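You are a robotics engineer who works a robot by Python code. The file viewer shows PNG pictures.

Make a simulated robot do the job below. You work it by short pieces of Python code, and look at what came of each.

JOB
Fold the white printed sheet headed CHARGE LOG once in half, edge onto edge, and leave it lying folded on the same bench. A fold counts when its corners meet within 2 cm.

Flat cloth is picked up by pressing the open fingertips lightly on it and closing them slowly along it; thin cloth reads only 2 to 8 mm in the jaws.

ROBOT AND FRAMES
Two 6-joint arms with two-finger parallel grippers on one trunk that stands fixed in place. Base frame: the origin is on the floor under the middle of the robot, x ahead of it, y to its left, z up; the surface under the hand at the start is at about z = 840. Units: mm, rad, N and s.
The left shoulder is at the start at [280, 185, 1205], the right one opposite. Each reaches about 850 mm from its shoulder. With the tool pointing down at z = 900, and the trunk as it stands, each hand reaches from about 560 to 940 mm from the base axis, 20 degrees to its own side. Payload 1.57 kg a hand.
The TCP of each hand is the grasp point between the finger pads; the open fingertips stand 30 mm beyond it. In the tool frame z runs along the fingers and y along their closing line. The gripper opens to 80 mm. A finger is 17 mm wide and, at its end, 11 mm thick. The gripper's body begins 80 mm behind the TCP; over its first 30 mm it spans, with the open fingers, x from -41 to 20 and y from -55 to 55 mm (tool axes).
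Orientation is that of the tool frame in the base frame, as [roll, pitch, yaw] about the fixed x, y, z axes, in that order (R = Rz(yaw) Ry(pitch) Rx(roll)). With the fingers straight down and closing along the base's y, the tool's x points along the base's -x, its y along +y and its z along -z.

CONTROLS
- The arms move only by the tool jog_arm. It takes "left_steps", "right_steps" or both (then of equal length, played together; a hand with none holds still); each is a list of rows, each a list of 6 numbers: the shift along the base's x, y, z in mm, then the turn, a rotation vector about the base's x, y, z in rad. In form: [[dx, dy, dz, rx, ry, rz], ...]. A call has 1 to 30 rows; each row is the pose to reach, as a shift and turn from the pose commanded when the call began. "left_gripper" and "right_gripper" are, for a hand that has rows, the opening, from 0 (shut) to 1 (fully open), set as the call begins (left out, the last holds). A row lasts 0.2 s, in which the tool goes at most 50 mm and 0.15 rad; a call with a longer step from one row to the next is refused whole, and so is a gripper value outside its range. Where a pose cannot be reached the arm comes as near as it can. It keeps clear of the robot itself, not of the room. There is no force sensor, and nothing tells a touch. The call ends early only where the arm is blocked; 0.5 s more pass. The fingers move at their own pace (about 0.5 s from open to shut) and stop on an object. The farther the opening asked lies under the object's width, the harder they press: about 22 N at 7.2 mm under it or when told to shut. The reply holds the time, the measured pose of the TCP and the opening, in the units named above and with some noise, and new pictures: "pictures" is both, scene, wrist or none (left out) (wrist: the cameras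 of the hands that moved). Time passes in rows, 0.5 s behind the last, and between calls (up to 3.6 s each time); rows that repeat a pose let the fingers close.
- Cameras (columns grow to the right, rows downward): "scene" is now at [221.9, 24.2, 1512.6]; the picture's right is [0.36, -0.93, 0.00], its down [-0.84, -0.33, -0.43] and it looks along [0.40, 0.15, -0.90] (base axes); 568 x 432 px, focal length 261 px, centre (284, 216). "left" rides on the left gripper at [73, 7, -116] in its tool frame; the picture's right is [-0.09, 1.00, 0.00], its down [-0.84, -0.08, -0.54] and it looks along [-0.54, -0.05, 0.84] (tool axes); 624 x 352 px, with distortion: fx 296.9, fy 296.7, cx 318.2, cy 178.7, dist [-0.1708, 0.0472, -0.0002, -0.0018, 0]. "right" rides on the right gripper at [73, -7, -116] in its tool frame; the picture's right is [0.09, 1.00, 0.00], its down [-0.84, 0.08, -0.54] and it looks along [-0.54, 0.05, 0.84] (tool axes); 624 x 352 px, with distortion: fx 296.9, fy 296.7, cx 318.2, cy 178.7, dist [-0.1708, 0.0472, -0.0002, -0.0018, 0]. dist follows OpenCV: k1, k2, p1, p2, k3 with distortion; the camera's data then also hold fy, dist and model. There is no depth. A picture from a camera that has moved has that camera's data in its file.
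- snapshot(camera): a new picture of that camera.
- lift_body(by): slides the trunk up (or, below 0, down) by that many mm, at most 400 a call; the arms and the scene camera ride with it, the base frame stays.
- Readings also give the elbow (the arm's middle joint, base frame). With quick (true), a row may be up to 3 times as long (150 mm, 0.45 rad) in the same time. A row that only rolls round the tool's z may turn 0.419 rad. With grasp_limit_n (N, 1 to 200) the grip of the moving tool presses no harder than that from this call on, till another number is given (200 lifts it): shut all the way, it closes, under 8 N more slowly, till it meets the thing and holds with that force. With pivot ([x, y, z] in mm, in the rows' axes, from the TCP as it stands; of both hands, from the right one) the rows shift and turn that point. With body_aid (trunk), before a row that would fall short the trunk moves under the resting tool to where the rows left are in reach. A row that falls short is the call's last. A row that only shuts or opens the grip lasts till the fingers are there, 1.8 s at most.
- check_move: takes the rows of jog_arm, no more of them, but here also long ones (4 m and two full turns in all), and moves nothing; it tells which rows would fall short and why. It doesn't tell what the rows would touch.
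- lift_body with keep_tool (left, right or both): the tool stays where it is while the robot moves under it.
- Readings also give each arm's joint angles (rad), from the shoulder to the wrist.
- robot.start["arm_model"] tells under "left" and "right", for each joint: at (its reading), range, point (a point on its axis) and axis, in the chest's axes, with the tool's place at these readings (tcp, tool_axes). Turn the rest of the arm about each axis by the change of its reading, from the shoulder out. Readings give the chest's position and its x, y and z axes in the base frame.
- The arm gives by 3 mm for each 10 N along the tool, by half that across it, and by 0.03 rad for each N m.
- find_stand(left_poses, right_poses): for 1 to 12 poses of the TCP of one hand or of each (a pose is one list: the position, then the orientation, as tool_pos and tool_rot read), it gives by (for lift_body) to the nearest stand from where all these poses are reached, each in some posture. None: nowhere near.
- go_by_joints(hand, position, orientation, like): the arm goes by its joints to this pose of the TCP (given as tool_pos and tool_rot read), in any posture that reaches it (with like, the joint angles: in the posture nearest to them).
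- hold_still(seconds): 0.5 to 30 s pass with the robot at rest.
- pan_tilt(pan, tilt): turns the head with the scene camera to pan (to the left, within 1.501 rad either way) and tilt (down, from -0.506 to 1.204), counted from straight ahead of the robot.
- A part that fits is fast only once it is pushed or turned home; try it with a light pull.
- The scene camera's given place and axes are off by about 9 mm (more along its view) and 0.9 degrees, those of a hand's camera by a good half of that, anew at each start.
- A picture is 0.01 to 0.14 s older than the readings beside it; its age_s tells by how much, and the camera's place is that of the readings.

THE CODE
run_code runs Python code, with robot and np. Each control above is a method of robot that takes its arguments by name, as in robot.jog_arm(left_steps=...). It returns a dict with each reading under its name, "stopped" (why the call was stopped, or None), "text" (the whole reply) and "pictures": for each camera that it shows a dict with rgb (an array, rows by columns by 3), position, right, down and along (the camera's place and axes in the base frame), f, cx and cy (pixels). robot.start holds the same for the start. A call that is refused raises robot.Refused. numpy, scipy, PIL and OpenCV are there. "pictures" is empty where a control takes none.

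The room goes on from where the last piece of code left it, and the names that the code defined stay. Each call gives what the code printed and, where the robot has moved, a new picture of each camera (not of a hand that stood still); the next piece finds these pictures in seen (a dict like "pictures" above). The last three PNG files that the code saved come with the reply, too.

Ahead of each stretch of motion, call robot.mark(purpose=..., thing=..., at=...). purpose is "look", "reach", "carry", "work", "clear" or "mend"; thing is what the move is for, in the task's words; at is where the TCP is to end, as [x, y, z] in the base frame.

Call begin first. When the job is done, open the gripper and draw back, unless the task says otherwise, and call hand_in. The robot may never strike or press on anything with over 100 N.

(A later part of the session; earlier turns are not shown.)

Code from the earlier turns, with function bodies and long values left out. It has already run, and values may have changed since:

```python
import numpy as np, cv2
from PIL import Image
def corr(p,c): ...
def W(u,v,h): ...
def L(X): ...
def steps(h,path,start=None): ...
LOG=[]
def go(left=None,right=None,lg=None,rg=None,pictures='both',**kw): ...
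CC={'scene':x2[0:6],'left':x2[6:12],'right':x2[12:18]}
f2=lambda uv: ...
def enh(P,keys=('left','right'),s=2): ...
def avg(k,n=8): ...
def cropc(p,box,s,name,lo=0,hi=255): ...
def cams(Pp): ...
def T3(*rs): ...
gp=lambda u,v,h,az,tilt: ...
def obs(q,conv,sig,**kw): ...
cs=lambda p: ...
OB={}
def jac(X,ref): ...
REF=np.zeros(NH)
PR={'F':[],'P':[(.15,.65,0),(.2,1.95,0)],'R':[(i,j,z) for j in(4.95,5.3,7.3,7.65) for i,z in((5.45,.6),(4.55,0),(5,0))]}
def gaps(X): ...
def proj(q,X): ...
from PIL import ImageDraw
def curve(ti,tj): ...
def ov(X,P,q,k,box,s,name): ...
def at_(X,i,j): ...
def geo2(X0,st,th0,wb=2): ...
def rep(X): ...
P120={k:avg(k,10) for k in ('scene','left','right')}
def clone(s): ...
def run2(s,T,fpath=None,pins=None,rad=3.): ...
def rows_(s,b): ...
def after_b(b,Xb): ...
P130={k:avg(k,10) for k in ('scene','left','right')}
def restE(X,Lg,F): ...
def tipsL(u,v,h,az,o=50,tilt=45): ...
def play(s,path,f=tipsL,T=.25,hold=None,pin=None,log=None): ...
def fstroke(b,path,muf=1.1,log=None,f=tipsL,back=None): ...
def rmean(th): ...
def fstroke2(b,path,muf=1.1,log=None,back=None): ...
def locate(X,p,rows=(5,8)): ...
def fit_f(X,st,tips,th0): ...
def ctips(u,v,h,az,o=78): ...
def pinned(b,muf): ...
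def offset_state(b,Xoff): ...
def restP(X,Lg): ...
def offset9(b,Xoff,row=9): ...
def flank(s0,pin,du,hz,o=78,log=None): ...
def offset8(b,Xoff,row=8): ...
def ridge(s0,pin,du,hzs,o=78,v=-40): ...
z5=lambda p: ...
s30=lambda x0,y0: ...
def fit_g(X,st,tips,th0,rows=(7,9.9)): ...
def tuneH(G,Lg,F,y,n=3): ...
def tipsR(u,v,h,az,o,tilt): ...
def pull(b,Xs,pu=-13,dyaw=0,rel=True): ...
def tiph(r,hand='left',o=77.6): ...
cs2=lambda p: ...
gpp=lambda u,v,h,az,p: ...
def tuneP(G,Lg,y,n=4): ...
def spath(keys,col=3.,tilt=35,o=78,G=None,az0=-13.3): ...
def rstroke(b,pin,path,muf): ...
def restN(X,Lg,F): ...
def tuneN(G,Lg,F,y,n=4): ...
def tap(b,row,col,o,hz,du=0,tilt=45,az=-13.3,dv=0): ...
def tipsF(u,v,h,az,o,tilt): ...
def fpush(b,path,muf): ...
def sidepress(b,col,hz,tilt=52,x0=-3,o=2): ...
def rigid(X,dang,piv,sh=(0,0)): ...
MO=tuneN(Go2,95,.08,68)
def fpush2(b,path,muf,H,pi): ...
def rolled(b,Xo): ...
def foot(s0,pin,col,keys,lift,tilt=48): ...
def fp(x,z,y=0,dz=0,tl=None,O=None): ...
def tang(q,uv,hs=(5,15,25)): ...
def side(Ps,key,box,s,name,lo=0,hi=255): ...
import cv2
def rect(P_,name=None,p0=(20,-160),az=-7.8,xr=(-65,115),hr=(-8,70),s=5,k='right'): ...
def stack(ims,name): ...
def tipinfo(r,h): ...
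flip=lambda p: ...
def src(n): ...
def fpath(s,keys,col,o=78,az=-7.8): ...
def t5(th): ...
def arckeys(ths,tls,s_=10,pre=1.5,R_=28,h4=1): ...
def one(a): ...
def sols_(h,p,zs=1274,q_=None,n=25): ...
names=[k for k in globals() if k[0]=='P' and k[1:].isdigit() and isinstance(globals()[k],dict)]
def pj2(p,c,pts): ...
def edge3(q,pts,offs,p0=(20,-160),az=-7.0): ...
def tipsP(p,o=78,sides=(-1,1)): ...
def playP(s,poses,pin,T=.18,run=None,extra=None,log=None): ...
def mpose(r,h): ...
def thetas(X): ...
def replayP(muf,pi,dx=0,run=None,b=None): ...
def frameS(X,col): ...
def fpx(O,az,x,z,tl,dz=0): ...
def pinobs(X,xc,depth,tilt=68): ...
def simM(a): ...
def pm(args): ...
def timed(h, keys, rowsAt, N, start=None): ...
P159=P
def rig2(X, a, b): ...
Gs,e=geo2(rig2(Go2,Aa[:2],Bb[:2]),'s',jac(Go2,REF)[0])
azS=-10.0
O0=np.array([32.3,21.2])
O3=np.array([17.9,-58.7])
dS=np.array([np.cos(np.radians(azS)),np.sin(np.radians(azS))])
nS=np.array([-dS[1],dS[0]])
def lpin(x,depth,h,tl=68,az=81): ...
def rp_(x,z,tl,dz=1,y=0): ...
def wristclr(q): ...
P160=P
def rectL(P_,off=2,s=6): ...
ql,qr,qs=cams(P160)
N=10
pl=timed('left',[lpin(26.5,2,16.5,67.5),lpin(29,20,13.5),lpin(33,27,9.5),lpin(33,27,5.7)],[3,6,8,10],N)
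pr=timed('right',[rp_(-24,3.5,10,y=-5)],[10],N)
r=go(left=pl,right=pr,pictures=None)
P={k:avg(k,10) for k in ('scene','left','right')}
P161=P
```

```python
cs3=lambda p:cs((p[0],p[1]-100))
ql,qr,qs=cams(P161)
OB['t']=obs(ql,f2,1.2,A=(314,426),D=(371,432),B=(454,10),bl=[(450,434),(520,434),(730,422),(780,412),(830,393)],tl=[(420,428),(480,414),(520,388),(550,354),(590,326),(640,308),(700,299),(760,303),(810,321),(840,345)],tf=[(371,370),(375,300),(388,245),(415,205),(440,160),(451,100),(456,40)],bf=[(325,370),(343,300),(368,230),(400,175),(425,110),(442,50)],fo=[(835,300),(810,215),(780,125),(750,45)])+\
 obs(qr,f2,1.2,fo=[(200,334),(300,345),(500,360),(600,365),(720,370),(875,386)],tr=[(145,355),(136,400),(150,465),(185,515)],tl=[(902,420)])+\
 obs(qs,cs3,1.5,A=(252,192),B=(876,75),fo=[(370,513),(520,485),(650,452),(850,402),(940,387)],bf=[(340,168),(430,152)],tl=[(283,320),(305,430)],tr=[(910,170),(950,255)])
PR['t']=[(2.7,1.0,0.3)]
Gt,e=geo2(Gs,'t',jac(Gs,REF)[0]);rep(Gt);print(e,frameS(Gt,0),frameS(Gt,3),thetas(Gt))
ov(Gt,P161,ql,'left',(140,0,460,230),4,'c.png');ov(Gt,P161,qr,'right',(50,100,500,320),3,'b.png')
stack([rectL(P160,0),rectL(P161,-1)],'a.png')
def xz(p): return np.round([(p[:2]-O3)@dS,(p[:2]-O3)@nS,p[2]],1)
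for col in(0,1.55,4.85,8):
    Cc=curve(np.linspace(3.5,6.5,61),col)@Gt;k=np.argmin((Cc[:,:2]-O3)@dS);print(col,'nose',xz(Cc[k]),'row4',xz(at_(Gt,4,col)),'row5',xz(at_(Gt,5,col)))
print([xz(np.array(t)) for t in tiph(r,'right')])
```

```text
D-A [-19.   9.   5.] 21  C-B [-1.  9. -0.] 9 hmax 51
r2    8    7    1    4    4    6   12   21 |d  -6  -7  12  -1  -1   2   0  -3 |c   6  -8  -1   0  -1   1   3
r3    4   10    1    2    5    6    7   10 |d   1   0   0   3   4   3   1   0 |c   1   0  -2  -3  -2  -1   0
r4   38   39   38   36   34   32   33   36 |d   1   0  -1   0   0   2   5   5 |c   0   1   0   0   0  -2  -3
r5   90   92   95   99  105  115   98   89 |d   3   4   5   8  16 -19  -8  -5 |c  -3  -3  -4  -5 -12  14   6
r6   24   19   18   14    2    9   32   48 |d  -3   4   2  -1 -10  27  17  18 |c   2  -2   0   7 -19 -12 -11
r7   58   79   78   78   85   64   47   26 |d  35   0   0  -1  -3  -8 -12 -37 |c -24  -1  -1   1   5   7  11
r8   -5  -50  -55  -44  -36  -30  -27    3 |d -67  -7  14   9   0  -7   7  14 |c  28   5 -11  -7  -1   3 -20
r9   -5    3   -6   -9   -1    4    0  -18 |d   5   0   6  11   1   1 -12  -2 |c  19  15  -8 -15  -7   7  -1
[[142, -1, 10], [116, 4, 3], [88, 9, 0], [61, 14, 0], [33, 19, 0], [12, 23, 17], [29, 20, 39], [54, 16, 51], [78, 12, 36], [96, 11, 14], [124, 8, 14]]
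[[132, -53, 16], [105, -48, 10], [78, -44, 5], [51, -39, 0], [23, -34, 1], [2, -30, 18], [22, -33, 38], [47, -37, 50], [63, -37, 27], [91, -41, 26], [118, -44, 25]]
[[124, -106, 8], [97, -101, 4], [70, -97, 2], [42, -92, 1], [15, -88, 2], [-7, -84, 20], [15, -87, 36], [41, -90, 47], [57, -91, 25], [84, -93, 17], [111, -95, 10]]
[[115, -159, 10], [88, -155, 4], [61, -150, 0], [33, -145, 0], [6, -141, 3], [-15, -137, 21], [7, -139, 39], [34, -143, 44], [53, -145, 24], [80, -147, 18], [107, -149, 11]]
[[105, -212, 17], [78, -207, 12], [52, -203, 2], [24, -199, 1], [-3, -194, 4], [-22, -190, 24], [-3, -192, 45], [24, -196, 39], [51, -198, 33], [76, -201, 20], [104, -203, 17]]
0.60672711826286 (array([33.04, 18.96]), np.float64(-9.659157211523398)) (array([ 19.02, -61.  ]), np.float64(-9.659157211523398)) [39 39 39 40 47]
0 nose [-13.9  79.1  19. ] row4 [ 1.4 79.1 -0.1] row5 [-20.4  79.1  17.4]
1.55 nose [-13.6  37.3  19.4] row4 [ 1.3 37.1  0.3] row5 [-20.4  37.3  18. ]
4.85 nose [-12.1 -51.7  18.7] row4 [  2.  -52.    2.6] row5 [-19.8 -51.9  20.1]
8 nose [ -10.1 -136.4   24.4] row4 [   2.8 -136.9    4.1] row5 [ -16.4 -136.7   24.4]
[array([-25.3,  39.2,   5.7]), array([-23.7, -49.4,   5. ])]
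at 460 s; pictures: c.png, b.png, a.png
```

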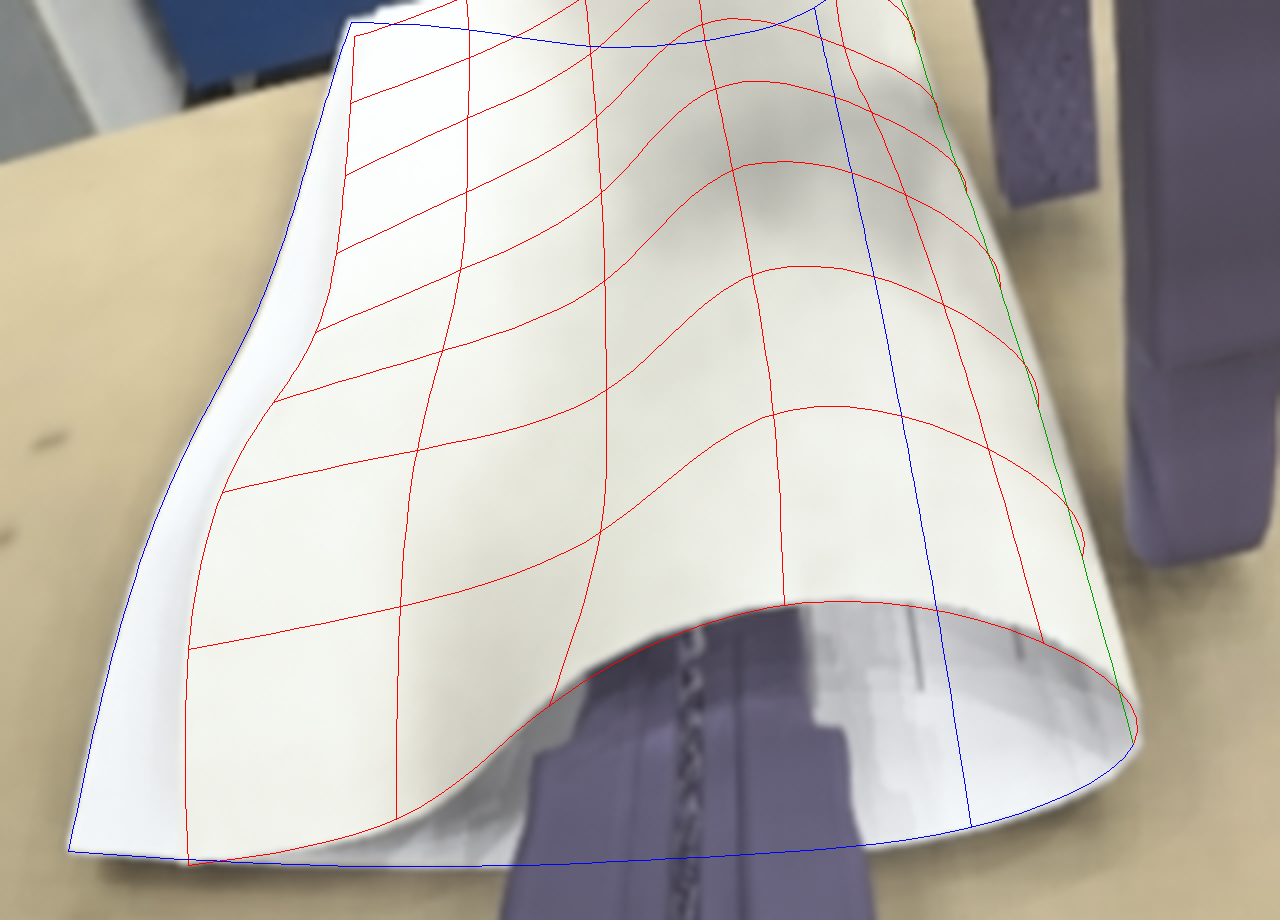

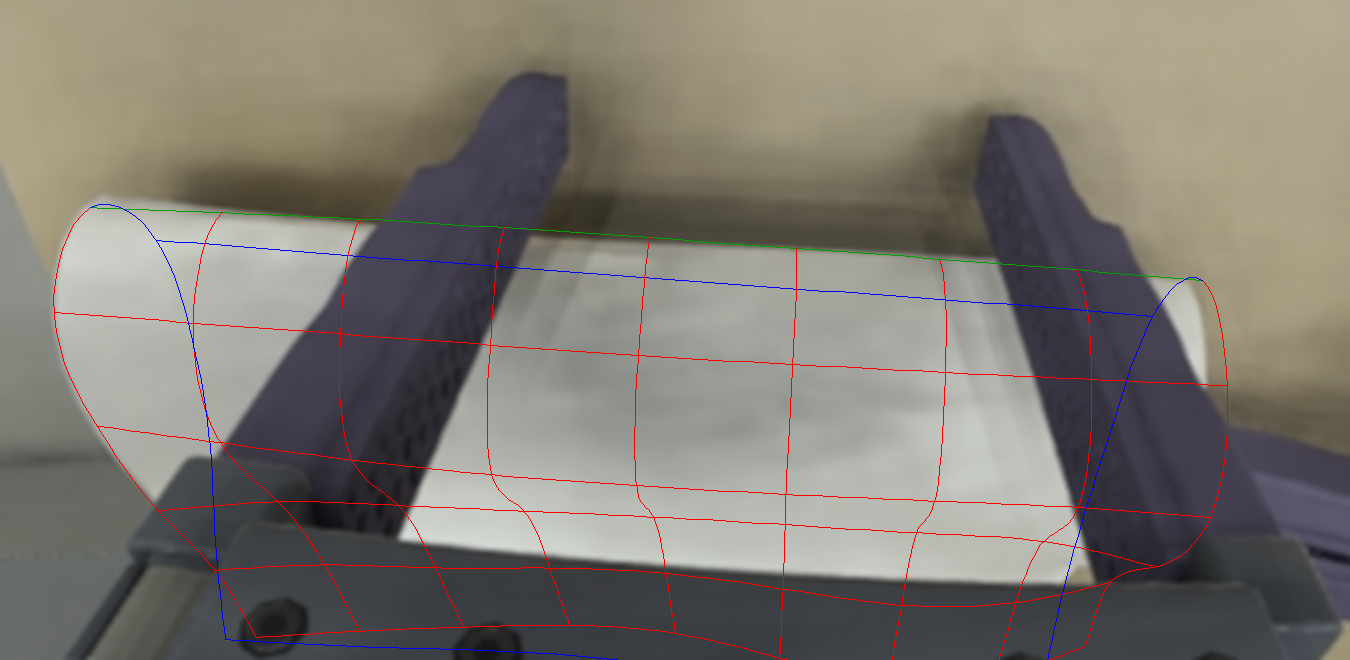

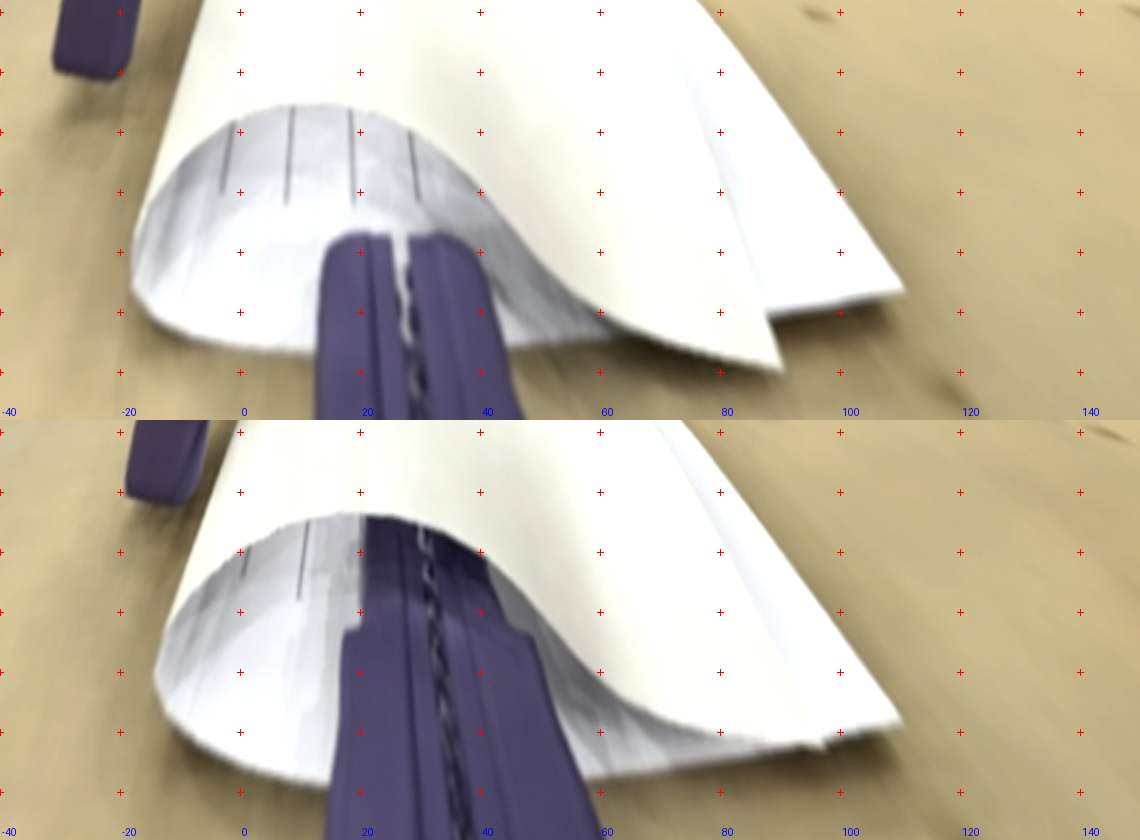

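```python
y_=-5
pr=timed('right',[rp_(-16,9,10,y=y_),rp_(-9,13.5,13,y=y_),rp_(-2.5,15.8,17,y=y_)],[3,5,8],8)
print(steps('right',pr))
robot.mark(purpose='work',thing='fold of the CHARGE LOG sheet',at=[float(x) for x in pr[-1][0]])
r=go(right=pr,pictures=None)
print([xz(np.array(t)) for t in tiph(r,'right')])
P={k:avg(k,10) for k in ('scene','left','right')}
P162=P
enh(P);cropc(P['scene'],(240,160,340,245),10,'scene.png')
```

```text
(np.float64(4.964392399330626), 0.03236417628698152)
t 461.8 stopped None chest [280.3, -0.9, 1273.8]
left tip [ 60.98 -14.52   8.65] err [ 1.41 -0.33  2.66] rot err mrad [-9.57  4.71 -2.64] open 1.0 q [0.791, 1.602, 0.0, 1.874, 1.513, 1.154, -0.356]
right tip [  6.37 -62.15  18.92] err [-0.16 -0.37 -0.77] rot err mrad [3.59 0.74 0.09] open 77.4 q [-0.724, 1.271, 0.0, 1.344, 0.056, 0.824, 0.082]
[array([-3.4, 39.1, 16.6]), array([ -1.9, -49.5,  16.3])]
at 462 s; pictures: scene, right, left.png, right.png, scene.png
```

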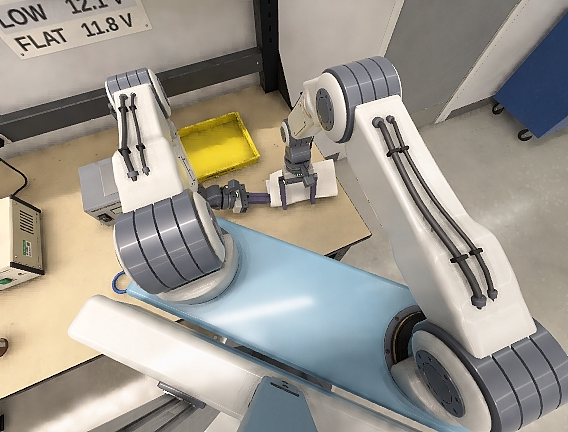

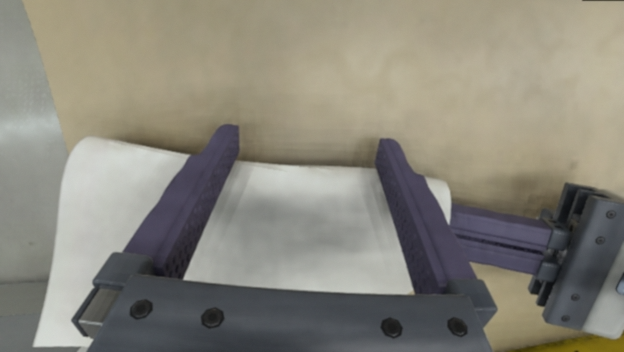

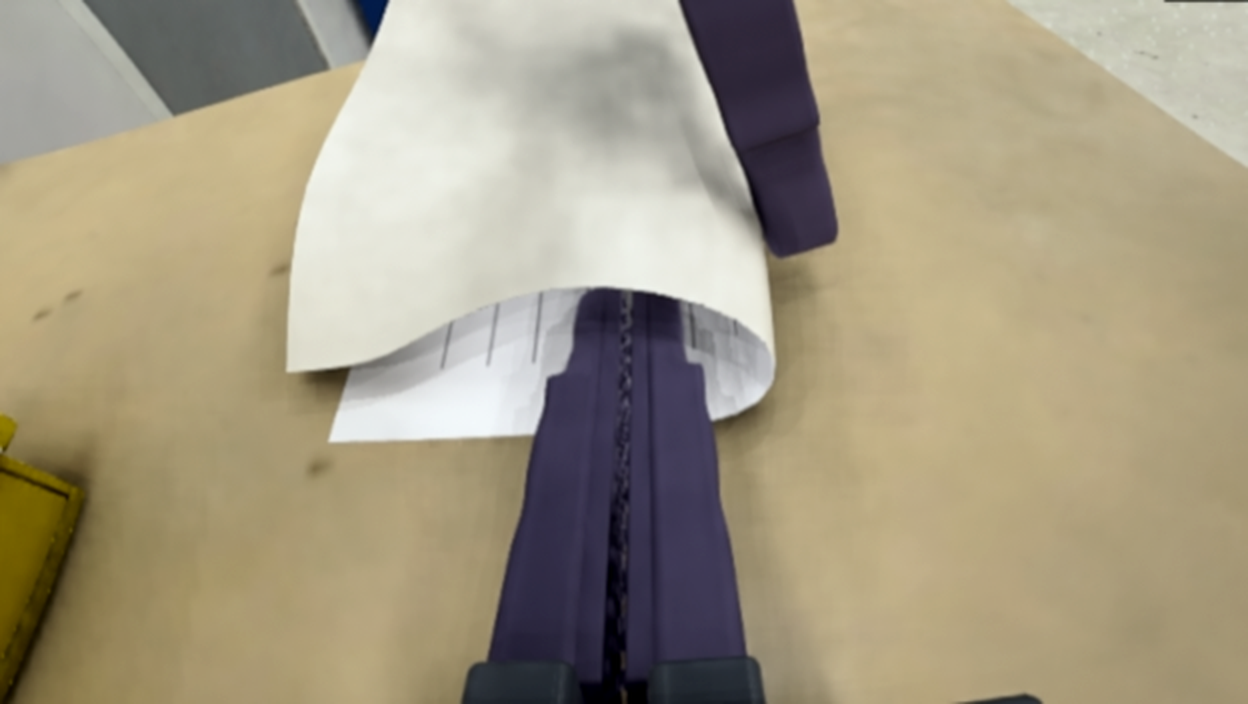

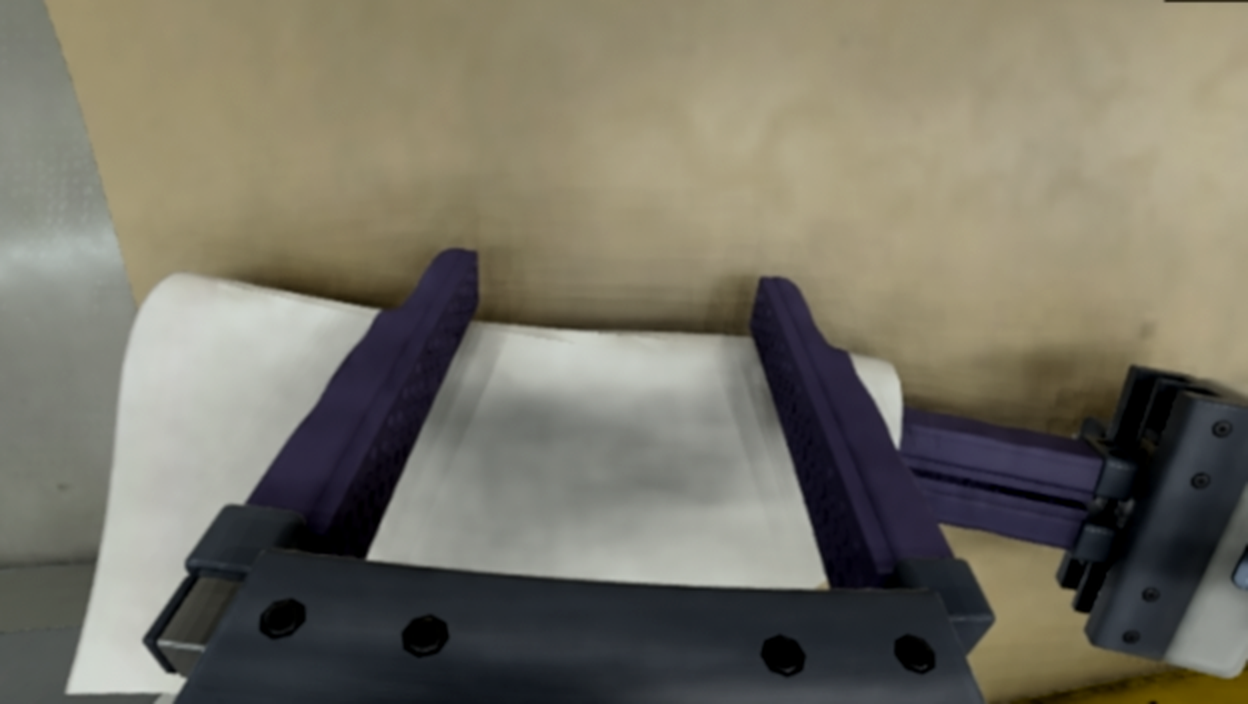

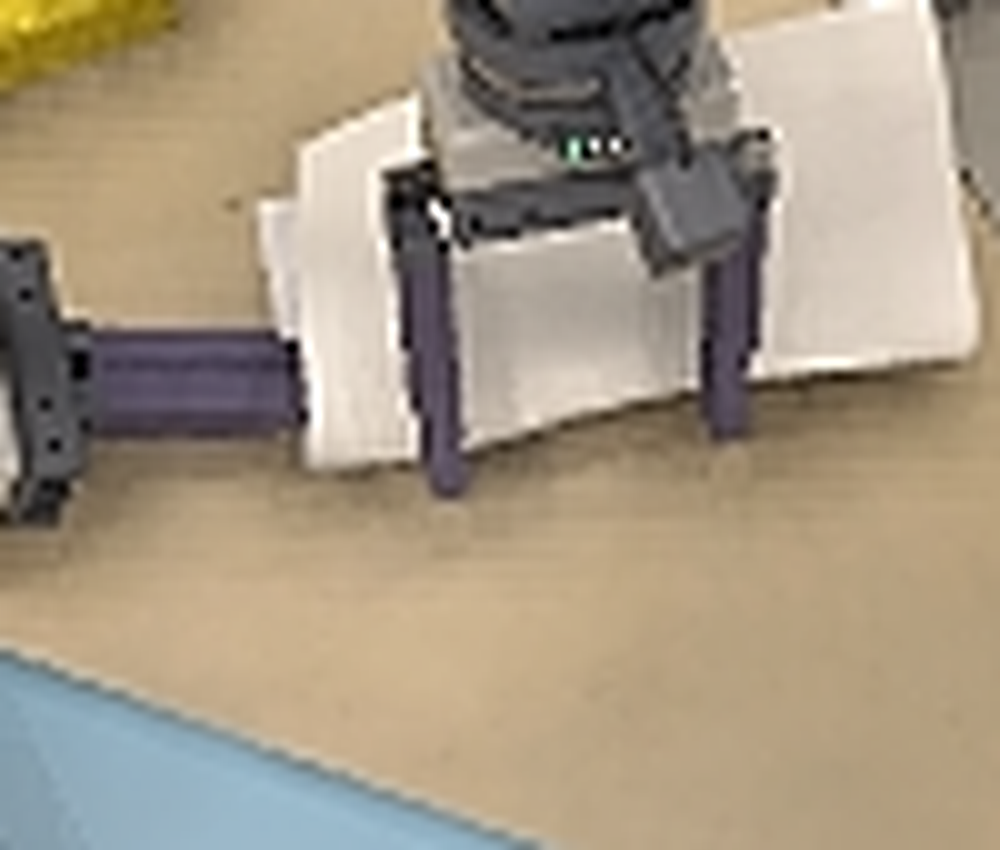

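```python
ql,qr,qs=cams(P162)
cropc(P162['scene'],(240,150,350,225),10,'scene.png');cs4=lambda p:cs((p[0],p[1]-200))
print('D',T3((ql,f2((287,372))),(qs,cs3((298,148)))),'A',T3((ql,f2((329,441))),(qs,cs3((258,202)))),'C',T3((qr,f2((66,693))),(qs,cs3((925,-3)))))
OB['u']=obs(ql,f2,1.2,A=(329,441),D=(287,372),bl=[(400,439),(470,437),(530,434),(720,418),(755,403)],tl=[(340,368),(390,353),(440,324),(490,305),(540,292),(600,287),(660,293),(710,307),(750,328)],tf=[(290,290),(300,215),(325,140),(355,80),(385,10)],bf=[(340,400),(349,370)],fo=[(768,280),(720,110),(685,10)])+\
 obs(qr,f2,1.2,C=(66,693),fo=[(200,277),(300,294),(370,307),(500,324),(600,332),(720,336),(870,358)],tr=[(140,308),(122,370),(113,470),(100,560),(82,630)],tf=[(120,693),(170,695)])+\
 obs(qs,cs3,1.5,A=(258,202),D=(298,148),C=(925,-3),fo=[(340,468),(400,458),(500,435),(600,408),(680,388),(800,372),(900,364)],tl=[(302,300),(308,400)],tr=[(940,100),(960,200),(975,300)],tf=[(350,120),(400,100),(780,24),(850,8)],bl=[(268,280),(280,330)])
PR['u']=[(2.7,1.0,0.3)]
Gu,e=geo2(Gt,'u',jac(Gt,REF)[0]);rep(Gu);print(e,frameS(Gu,0),frameS(Gu,3),thetas(Gu))
ov(Gu,P162,ql,'left',(120,0,440,230),4,'c.png');ov(Gu,P162,qr,'right',(20,100,500,352),3,'b.png')
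```

```text
D (array([152. , -21. ,   9.1]), [0.7, 0.7]) A (array([142.6,  -2.6,  -0.1]), [0.8, 0.8]) C (array([  85.3, -207.7,   83.1]), [0.3, 0.3])
D-A [  9. -19.  10.] 23  C-B [-33.  -3.  52.] 61 hmax 85
r2    1   10    3    8    9   11   16   25 |d  -4 -40  14   5   3   3   1  -1 |c  41 -12  -5  -2  -1  -1   1
r3    9   41   26   19   17   13   11   12 |d  10  -8  -4  -1  -1  -2   0   1 |c   7   4   1   1   2   1   1
r4   75   75   71   64   57   49   40   36 |d  -7 -10 -12 -12 -13 -13  -5  -1 |c   8   9   9   9   9  11   4
r5   73   77   83   89   96  112   87   70 |d  -4  -4  -4  -2  10 -43 -27 -25 |c   3   3   4   2  -6  29  20
r6   28   22   18   14   -1   12   50   78 |d -14  -8  -9 -11 -24  28  16  21 |c  10   7   9  18 -19 -10  -8
r7   41   67   72   79   92   68   48   19 |d  29  -1  -3  -4  -7 -13 -21 -83 |c -18   1   3   5   9  12  22
r8  -14  -54  -60  -53  -48  -42  -37   13 |d -61 -12   7   1  -5 -13 -10  27 |c  30   8  -5   0   3   6 -32
r9    5   11   -2   -8   -5   -5   -9  -44 |d  -4 -12  -8  -1 -13 -15 -23 -13 |c  24  21   2  -3   3  10   3
[[143, -2, 0], [116, 5, 3], [88, 11, 5], [61, 17, 5], [33, 21, 8], [32, 18, 36], [57, 11, 47], [84, 4, 46], [105, -4, 30], [125, -12, 12], [151, -21, 10]]
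[[133, -47, 19], [106, -41, 19], [78, -38, 14], [54, -36, 1], [26, -33, 5], [20, -34, 32], [43, -41, 45], [70, -47, 51], [85, -53, 29], [112, -60, 33], [139, -66, 35]]
[[128, -96, 31], [102, -94, 20], [77, -91, 8], [50, -89, 0], [23, -87, 2], [8, -87, 26], [31, -93, 41], [55, -99, 54], [72, -105, 33], [100, -112, 34], [126, -118, 40]]
[[124, -150, 29], [99, -147, 16], [74, -145, 5], [46, -143, 0], [19, -141, 1], [-2, -139, 19], [14, -141, 42], [38, -151, 53], [59, -157, 37], [86, -163, 45], [109, -166, 59]]
[[117, -203, 33], [92, -201, 21], [69, -199, 5], [42, -197, 0], [14, -195, 2], [-8, -192, 19], [-8, -190, 46], [18, -200, 45], [42, -200, 60], [68, -210, 63], [85, -206, 85]]
0.6900493891537034 (array([33.19, 20.54]), np.float64(-6.920570959217033)) (array([ 24.38, -60.25]), np.float64(-6.920570959217033)) [88 76 59 42 37]
at 462 s; pictures: scene.png, c.png, b.png
```

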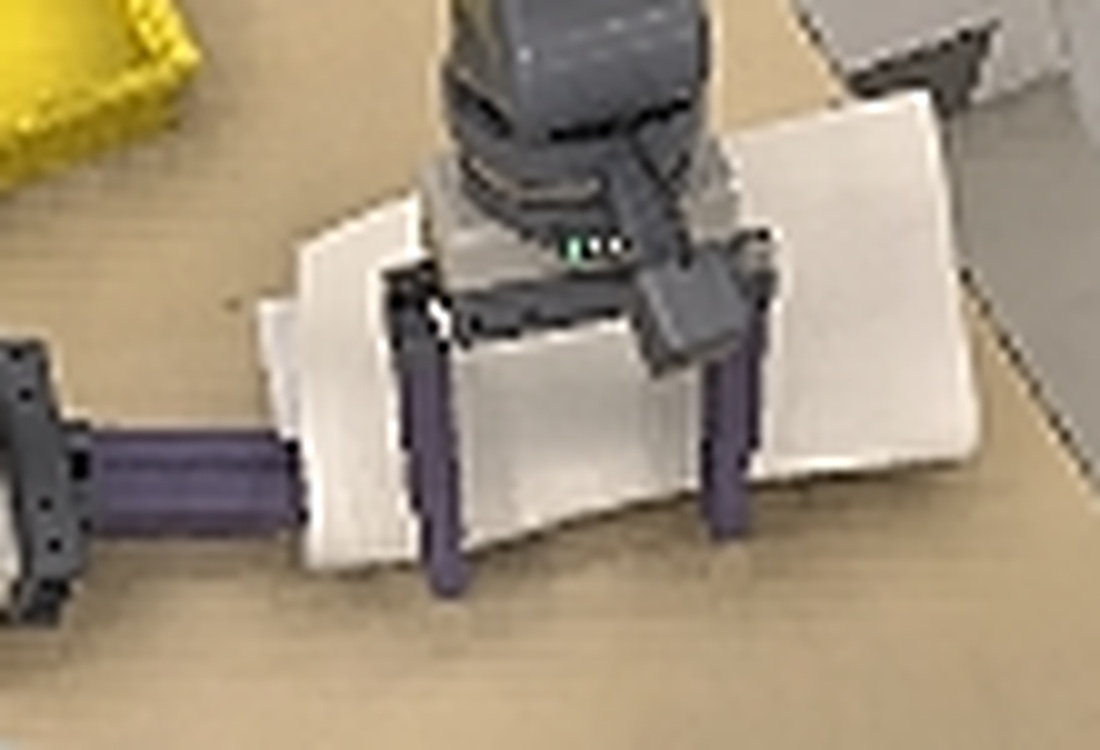

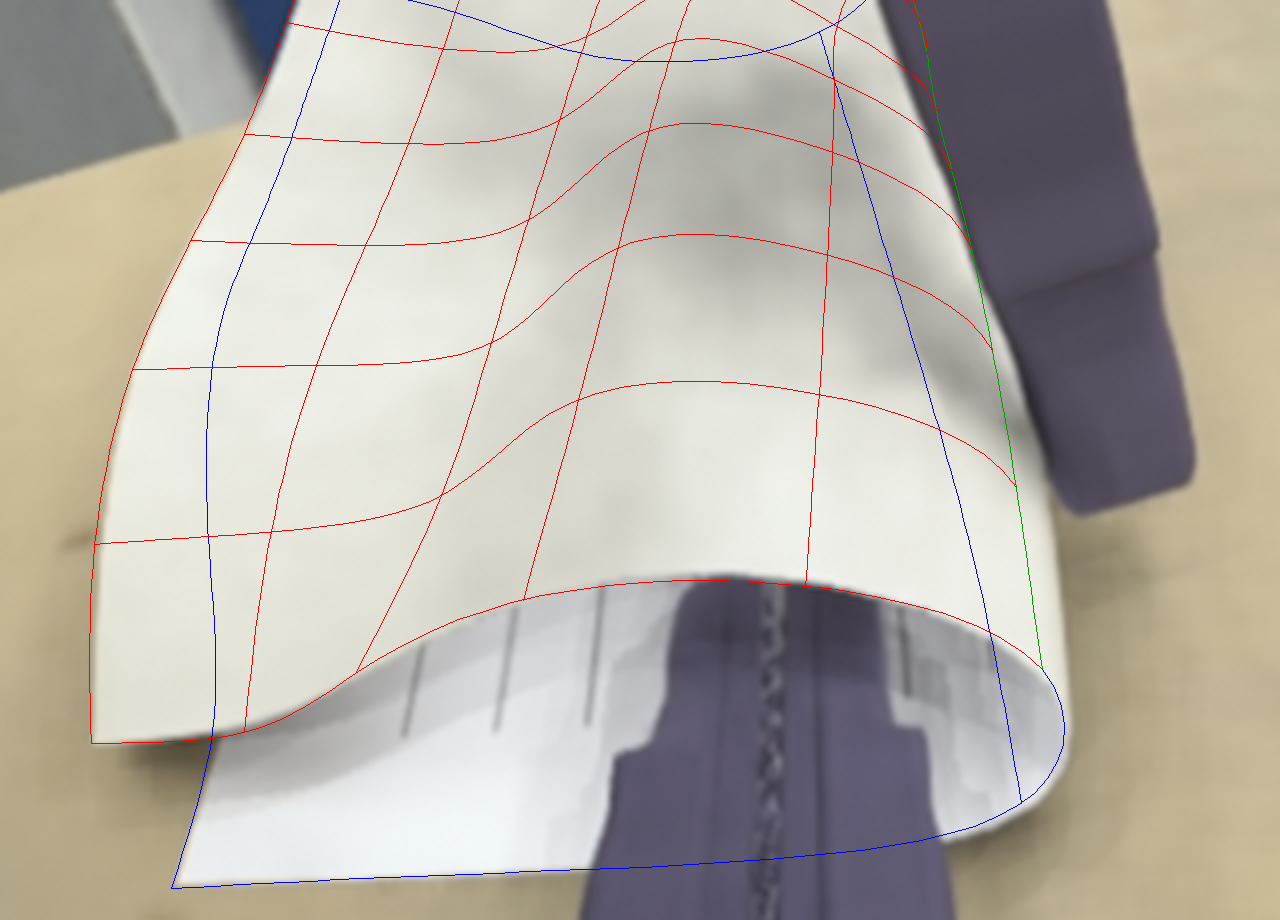

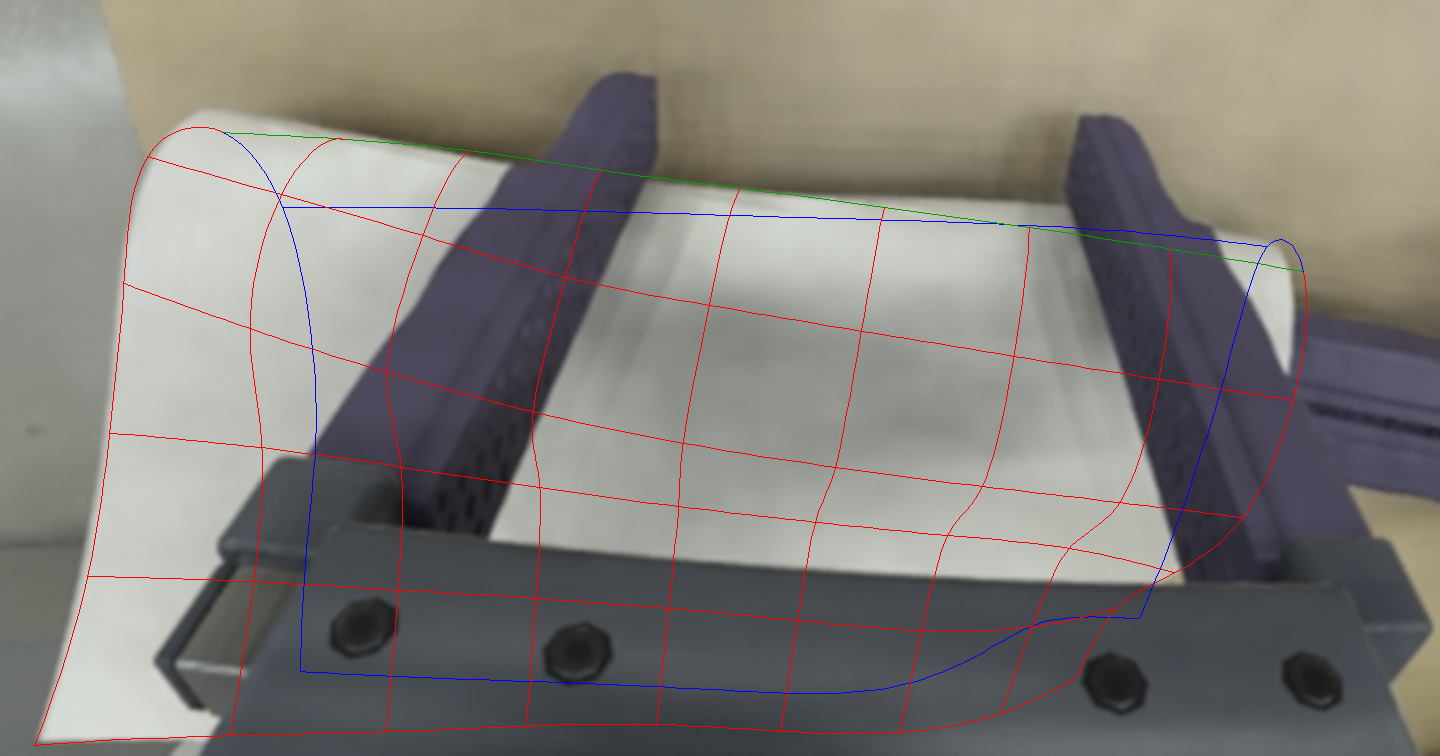

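```python
MS=clone(MO);MS.X=rig2(MO.X,Gt[0,:2],Gt[8,:2]);MS.V*=0
realR=[mpose(LOG[-2],'right'),rp_(-16,9-1.4,10,y=y_),rp_(-9,13.5-1.4,13,y=y_),mpose(LOG[-1],'right')]
def replayM(muf,pi,mu=None,mup=None,run=None,dx=0,b=None,show_=True):
    s=clone(b or MS);s.muf=muf;s.X[:,0]+=dx
    if mu: s.mu=mu
    if mup: s.mup=mup
    pi=np.array(pi);p0=s.X[pi].copy();p1=p0*[1,1,0];run2(s,.2,None,lambda x:(pi,p0+(p1-p0)*x));lg=[s.X.copy()]
    playP(s,realR,(pi,p1),T=.25,log=lg,run=run);(run or run4)(s,.2,lambda x,A=tipsP(realR[-1]):A,lambda x:(pi,p1));X=s.X
    if show_: print('muf',muf,pi,mu,mup,dx,gaps(X),'B',np.round(X[8]),'C',np.round(X[98]),'D',np.round(X[90]),'th',thetas(X),'h5',np.round(X[45:54:2,2]))
    s.pin_=(pi,p1);return s
for muf in(.05,.2,.4):
    for pi in([28],[28,19]): replayM(muf,pi)
print('real C',[85,-208,83],'D',[152,-21,9])
```

```text
muf 0.05 [28] None None 0 D-A [ 5. -0.  1.] 5  C-B [12.  2.  4.] 13 hmax 62 B [ 111. -211.    9.] C [ 123. -208.   13.] D [147.   1.   1.] th [67 70 70 72 83] h5 [45. 46. 47. 48. 48.]
muf 0.05 [28 19] None None 0 D-A [4. 0. 1.] 4  C-B [14.  3.  3.] 14 hmax 58 B [ 109. -211.   10.] C [ 123. -209.   13.] D [146.   1.   1.] th [69 73 74 75 85] h5 [44. 43. 44. 44. 45.]
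muf 0.2 [28] None None 0 D-A [6. 0. 1.] 6  C-B [10.  2.  5.] 12 hmax 54 B [ 112. -210.   13.] C [ 122. -207.   19.] D [149.   1.   2.] th [70 72 69 68 76] h5 [26. 27. 31. 34. 37.]
muf 0.2 [28 19] None None 0 D-A [ 7. -2. -0.] 7  C-B [10.  2.  5.] 12 hmax 53 B [ 111. -210.   13.] C [ 121. -208.   19.] D [150.  -1.   1.] th [71 72 69 69 76] h5 [27. 27. 30. 33. 36.]
muf 0.4 [28] None None 0 D-A [ 6. -0.  1.] 6  C-B [10.  2.  5.] 11 hmax 51 B [ 111. -210.   13.] C [ 121. -208.   18.] D [149.   0.   2.] th [70 71 68 68 76] h5 [26. 27. 29. 32. 35.]
muf 0.4 [28 19] None None 0 D-A [ 6. -3. -1.] 7  C-B [8. 1. 3.] 8 hmax 49 B [ 111. -210.   14.] C [ 119. -210.   16.] D [149.  -2.   1.] th [71 71 68 67 73] h5 [27. 27. 28. 29. 32.]
real C [85, -208, 83] D [152, -21, 9]
at 462 s; pictures: none, as the robot has not moved
```

```python
def tipfromcam(p,c):
    ax={'left':np.array([[-0.09,1,0],[-0.84,-0.08,-0.54],[-0.54,-0.05,0.84]]),'right':np.array([[0.09,1,0],[-0.84,0.08,-0.54],[-0.54,0.05,0.84]])}[c]
    Mw=np.array([p['right'],p['down'],p['along']]);R=Mw.T@np.linalg.inv(ax.T);off=np.array([73,7 if c=='left' else -7,-116.])
    return np.round(L(np.array(p['position'])+R@(np.array([0,0,30.])-off))).astype(int).tolist()
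for k in names:
    P_=globals()[k]
    try: print(k,tipfromcam(P_['left'],'left') if 'left' in P_ else None,tipfromcam(P_['right'],'right') if 'right' in P_ else None,end=' | ')
    except Exception as e: print(k,'?',end=' | ')
    if int(k[1:])%3==0: print()
```

```text
P1 [75, 86, 32] [-184, -8, 50] | P2 [75, 86, 7] [-187, -8, 50] | P3 [54, 87, 7] [-187, -8, 50] | 
P4 [7, 86, 7] [-187, -8, 50] | P5 [7, 86, 7] [-164, 12, 29] | P6 [7, 86, 7] [-173, 11, 31] | 
P7 [7, 86, 7] [-173, 11, 31] | P8 [-59, 86, 7] [-32, 11, 38] | P9 [-59, 86, 7] [-32, 11, 38] | 
P10 [-62, 85, 7] [-33, 12, 38] | P11 [-62, 85, 7] [-33, 12, 38] | P12 [-62, 85, 7] [-18, 15, 12] | 
P13 [-69, 145, 47] [-16, 14, 12] | P14 [-69, 145, 47] [-16, 14, 12] | P15 [-66, 4, 55] [-15, 11, 12] | 
P16 [-57, 147, 45] [-15, 11, 12] | P17 [-57, 147, 45] [-15, 11, 12] | P18 [-50, 96, 7] [-15, 12, 12] | 
P19 [-50, 96, 7] [-15, 12, 12] | P20 [-26, 114, 89] [-15, 12, 12] | P21 [-26, 114, 89] [-15, 12, 12] | 
P22 [-119, -13, 11] [-15, 12, 13] | P23 [-119, -13, 11] [-15, 12, 13] | P24 [-107, -14, 9] [-15, 13, 13] | 
P25 [-107, -14, 9] [-15, 13, 13] | P26 [-128, 77, 8] [-16, 13, 12] | P27 [-128, 77, 8] [-16, 13, 12] | 
P28 [-103, 154, 45] [-16, 13, 12] | P29 [-103, 154, 45] [-16, 13, 12] | P30 [-96, -51, 7] [-16, 13, 12] | 
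P32 [-96, -51, 7] [54, -31, 60] | P33 [-96, -51, 7] [54, -31, 60] | 
P34 [-102, -31, 54] [55, -31, 60] | P35 [-102, -31, 54] [55, -31, 60] | P36 [-74, -22, 12] [89, -99, 91] | 
P37 [-74, -22, 12] [89, -99, 91] | P38 [-62, -22, 11] [89, -99, 91] | P39 [-62, -22, 11] [89, -99, 91] | 
P40 [-55, -26, 13] [89, -99, 91] | P41 [-55, -26, 13] [89, -99, 91] | P42 [-55, -25, 68] [89, -99, 91] | 
P43 [-55, -25, 68] [89, -99, 91] | P44 [-55, -25, 68] [89, -99, 91] | P45 [-55, -25, 68] [89, -99, 91] | 
P46 [3, -2, 51] [-27, -161, 20] | P47 [3, -6, 18] [-31, -120, 8] | P48 [4, -31, 9] [-31, -120, 8] | 
P49 [4, -31, 7] [-31, -162, 24] | P50 [4, -31, 7] [-80, -28, 50] | P51 [3, -31, 7] [-100, -33, 1] | 
P52 [3, -31, 7] [-100, -32, 3] | P53 [3, -31, 7] [-101, -35, 16] | P54 [3, -31, 7] [-95, -34, 59] | 
P55 [3, -31, 7] [-95, -34, 59] | P56 [3, -30, 8] [-112, 67, 7] | P57 [5, 31, 7] [-111, 67, 6] | 
P58 [12, 24, 7] [-111, 67, 6] | P59 [12, 24, 8] [-111, 67, 6] | P60 [12, 23, 8] [-81, -98, 70] | 
P61 [11, 23, 19] [-80, -98, 70] | P62 [11, 23, 31] [-81, -98, 70] | P63 [-1, 27, 66] [-81, -98, 70] | 
P64 [-2, 27, 66] [-80, -98, 70] | P70 [-2, 27, 66] [-80, -98, 70] | P71 [-8, 29, 11] [-80, -98, 70] | P72 [5, 24, 8] [-80, -98, 70] | 
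P73 [9, 24, 17] [-80, -98, 70] | P74 [15, 23, 29] [-81, -98, 70] | P75 [25, 17, 16] [-80, -98, 70] | 
P76 [17, 20, 58] [-80, -98, 70] | P77 [-4, 20, 53] [-36, -160, 21] | P78 [1, 21, 10] [-35, -121, 8] | 
P79 [19, 21, 10] [-35, -121, 8] | P80 [0, -35, 46] [-35, -121, 8] | P81 [9, -39, 12] [-35, -121, 8] | 
P82 [21, -44, 11] [-35, -121, 8] | P83 [21, -45, 11] [-69, -89, 61] | P84 [26, -20, 61] [-90, -88, 2] | 
P85 [-93, 42, 8] [-90, -88, 2] | P86 [-92, 42, 11] [-90, -88, 2] | P87 [13, 59, 51] [-90, -88, 2] | 
P88 [45, 33, 38] [-90, -88, 2] | P89 [31, 57, 37] [-90, -88, 2] | P90 [16, 55, 22] [-90, -88, 2] | 
P91 [9, 50, 36] [-90, -90, 2] | P92 [8, 51, 36] [-91, -90, 2] | P93 [1, 45, 37] [-91, -90, 1] | 
P94 [10, 51, 31] [-91, -90, 1] | P95 [70, 24, 56] [-91, -90, 1] | P96 [41, 49, 30] [-91, -90, 1] | 
P97 [33, 49, 6] [-91, -90, 1] | P98 [32, 50, 6] [-98, -91, 53] | P99 [32, 50, 6] [-82, -87, 3] | 
P100 [34, 29, 81] [-82, -87, 3] | P101 [-80, 47, 53] [-82, -87, 3] | P102 [-87, 46, 7] [-82, -87, 2] | 
P103 [-27, 44, 95] [-96, -107, 75] | P104 [41, 52, 5] [-75, -86, 46] | P105 [49, 49, 6] [-75, -86, 46] | 
P106 [49, 49, 6] [-75, -86, 46] | P107 [39, 45, 85] [-90, -101, 79] | P108 [39, 45, 85] [-90, -101, 79] | 
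P109 [76, 45, 63] [26, -74, 57] | P110 [76, 45, 63] [21, -74, 2] | P111 [76, 45, 63] [23, -74, 2] | 
P112 [76, 45, 63] [26, -75, 72] | P113 [33, -8, 49] [4, -174, 28] | P114 [38, -37, 10] [10, -138, 7] | 
P115 [38, -37, 10] [10, -138, 7] | P116 [37, -37, 8] [-49, -113, 41] | P117 [34, -37, 7] [-49, -113, 8] | 
P118 [34, -37, 7] [-53, -113, 3] | P119 [-30, 23, 63] [-53, -113, 3] | P120 [-53, 23, 12] [-53, -113, 3] | 
P121 [-30, 23, 62] [-53, -113, 3] | P122 [-30, 23, 62] [-53, -125, 77] | P123 [-30, 23, 62] [-53, -125, 77] | 
P124 [74, 41, 35] [21, -108, 54] | P125 [73, 41, 7] [-6, -110, 30] | P126 [72, 39, 9] [-40, -115, 14] | 
P127 [73, 40, 7] [34, -109, 53] | P128 [73, 40, 7] [-59, -107, 13] | P129 [-59, 31, 23] [-59, -108, 13] | 
P130 [-53, 30, 11] [-60, -107, 3] | P131 [-4, 33, 81] [-25, -122, 85] | P132 [-73, -35, 36] [20, -171, 37] | 
P133 [-73, -35, 36] [20, -171, 37] | P134 [-73, -35, 36] [20, -139, 8] | P135 [-44, -39, 28] [20, -139, 8] | 
P136 [-31, -38, 29] [20, -139, 8] | P137 [-15, -41, 76] [14, -185, 44] | P138 [15, -50, 10] [14, -184, 43] | 
P139 [23, -52, 9] [14, -184, 43] | P140 [17, -49, 34] [-4, -164, 25] | P141 [29, -51, 9] [-1, -142, 9] | 
P142 [39, -51, 9] [-1, -142, 9] | P143 [48, -53, 9] [-1, -140, 9] | P144 [66, -57, 8] [0, -140, 9] | 
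P145 [79, -64, 9] [1, -141, 10] | P146 [95, -66, 8] [1, -139, 8] | P147 [81, -62, 77] [-1, -140, 9] | 
P148 [81, -62, 77] [-4, -190, 42] | P149 [81, -62, 77] [-36, -107, 12] | P150 [81, -62, 77] [5, -188, 48] | 
P151 [-41, -32, 13] [30, -145, 9] | P152 [-20, -37, 23] [30, -145, 9] | P153 [-24, -32, 10] [30, -145, 9] | 
P154 [-24, -32, 10] [30, -145, 9] | P155 [-18, -34, 12] [31, -145, 9] | P156 [-14, -36, 19] [32, -144, 9] | 
P157 [-3, -36, 24] [32, -144, 9] | P158 [-3, -36, 24] [32, -144, 9] |
at 462 s; pictures: none, as the robot has not moved
```

```python
def topview(P_,k,z=2,ur=(-100,120),vr=(-190,120),s=3):
    q=corr(P_[k],CC[k]);us=np.arange(ur[1],ur[0],-1/s);vs=np.arange(vr[1],vr[0],-1/s);VV,UU=np.meshgrid(vs,us)
    o=W(0,0,z);pts=o+UU.reshape(-1,1)*(W(1,0,z)-o)+VV.reshape(-1,1)*(W(0,1,z)-o)
    uv=proj(q,pts).reshape(*UU.shape,2).astype(np.float32);im=Image.fromarray(cv2.remap(P_[k]['rgb'].astype(np.uint8),uv[...,0],uv[...,1],cv2.INTER_CUBIC));dr=ImageDraw.Draw(im)
    for u in range(-100,201,20):
        for v in range(-240,121,20):
            X=(vr[1]-v)*s;Y=(ur[1]-u)*s;dr.line([X-2,Y,X+2,Y],fill='red');dr.line([X,Y-2,X,Y+2],fill='red')
        dr.text((2,(ur[1]-u)*s),str(u),fill='blue')
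    for v in range(-240,121,40): dr.text(((vr[1]-v)*s,2),str(v),fill='blue')
    return im
stack([topview(P130,k) for k in('scene','left')],'a.png');stack([topview(P120,k) for k in('scene','left')],'b.png');stack([topview(P_,'right') for P_ in(P130,P120)],'c.png')
```

```text
at 462 s; pictures: a.png, b.png, c.png
```

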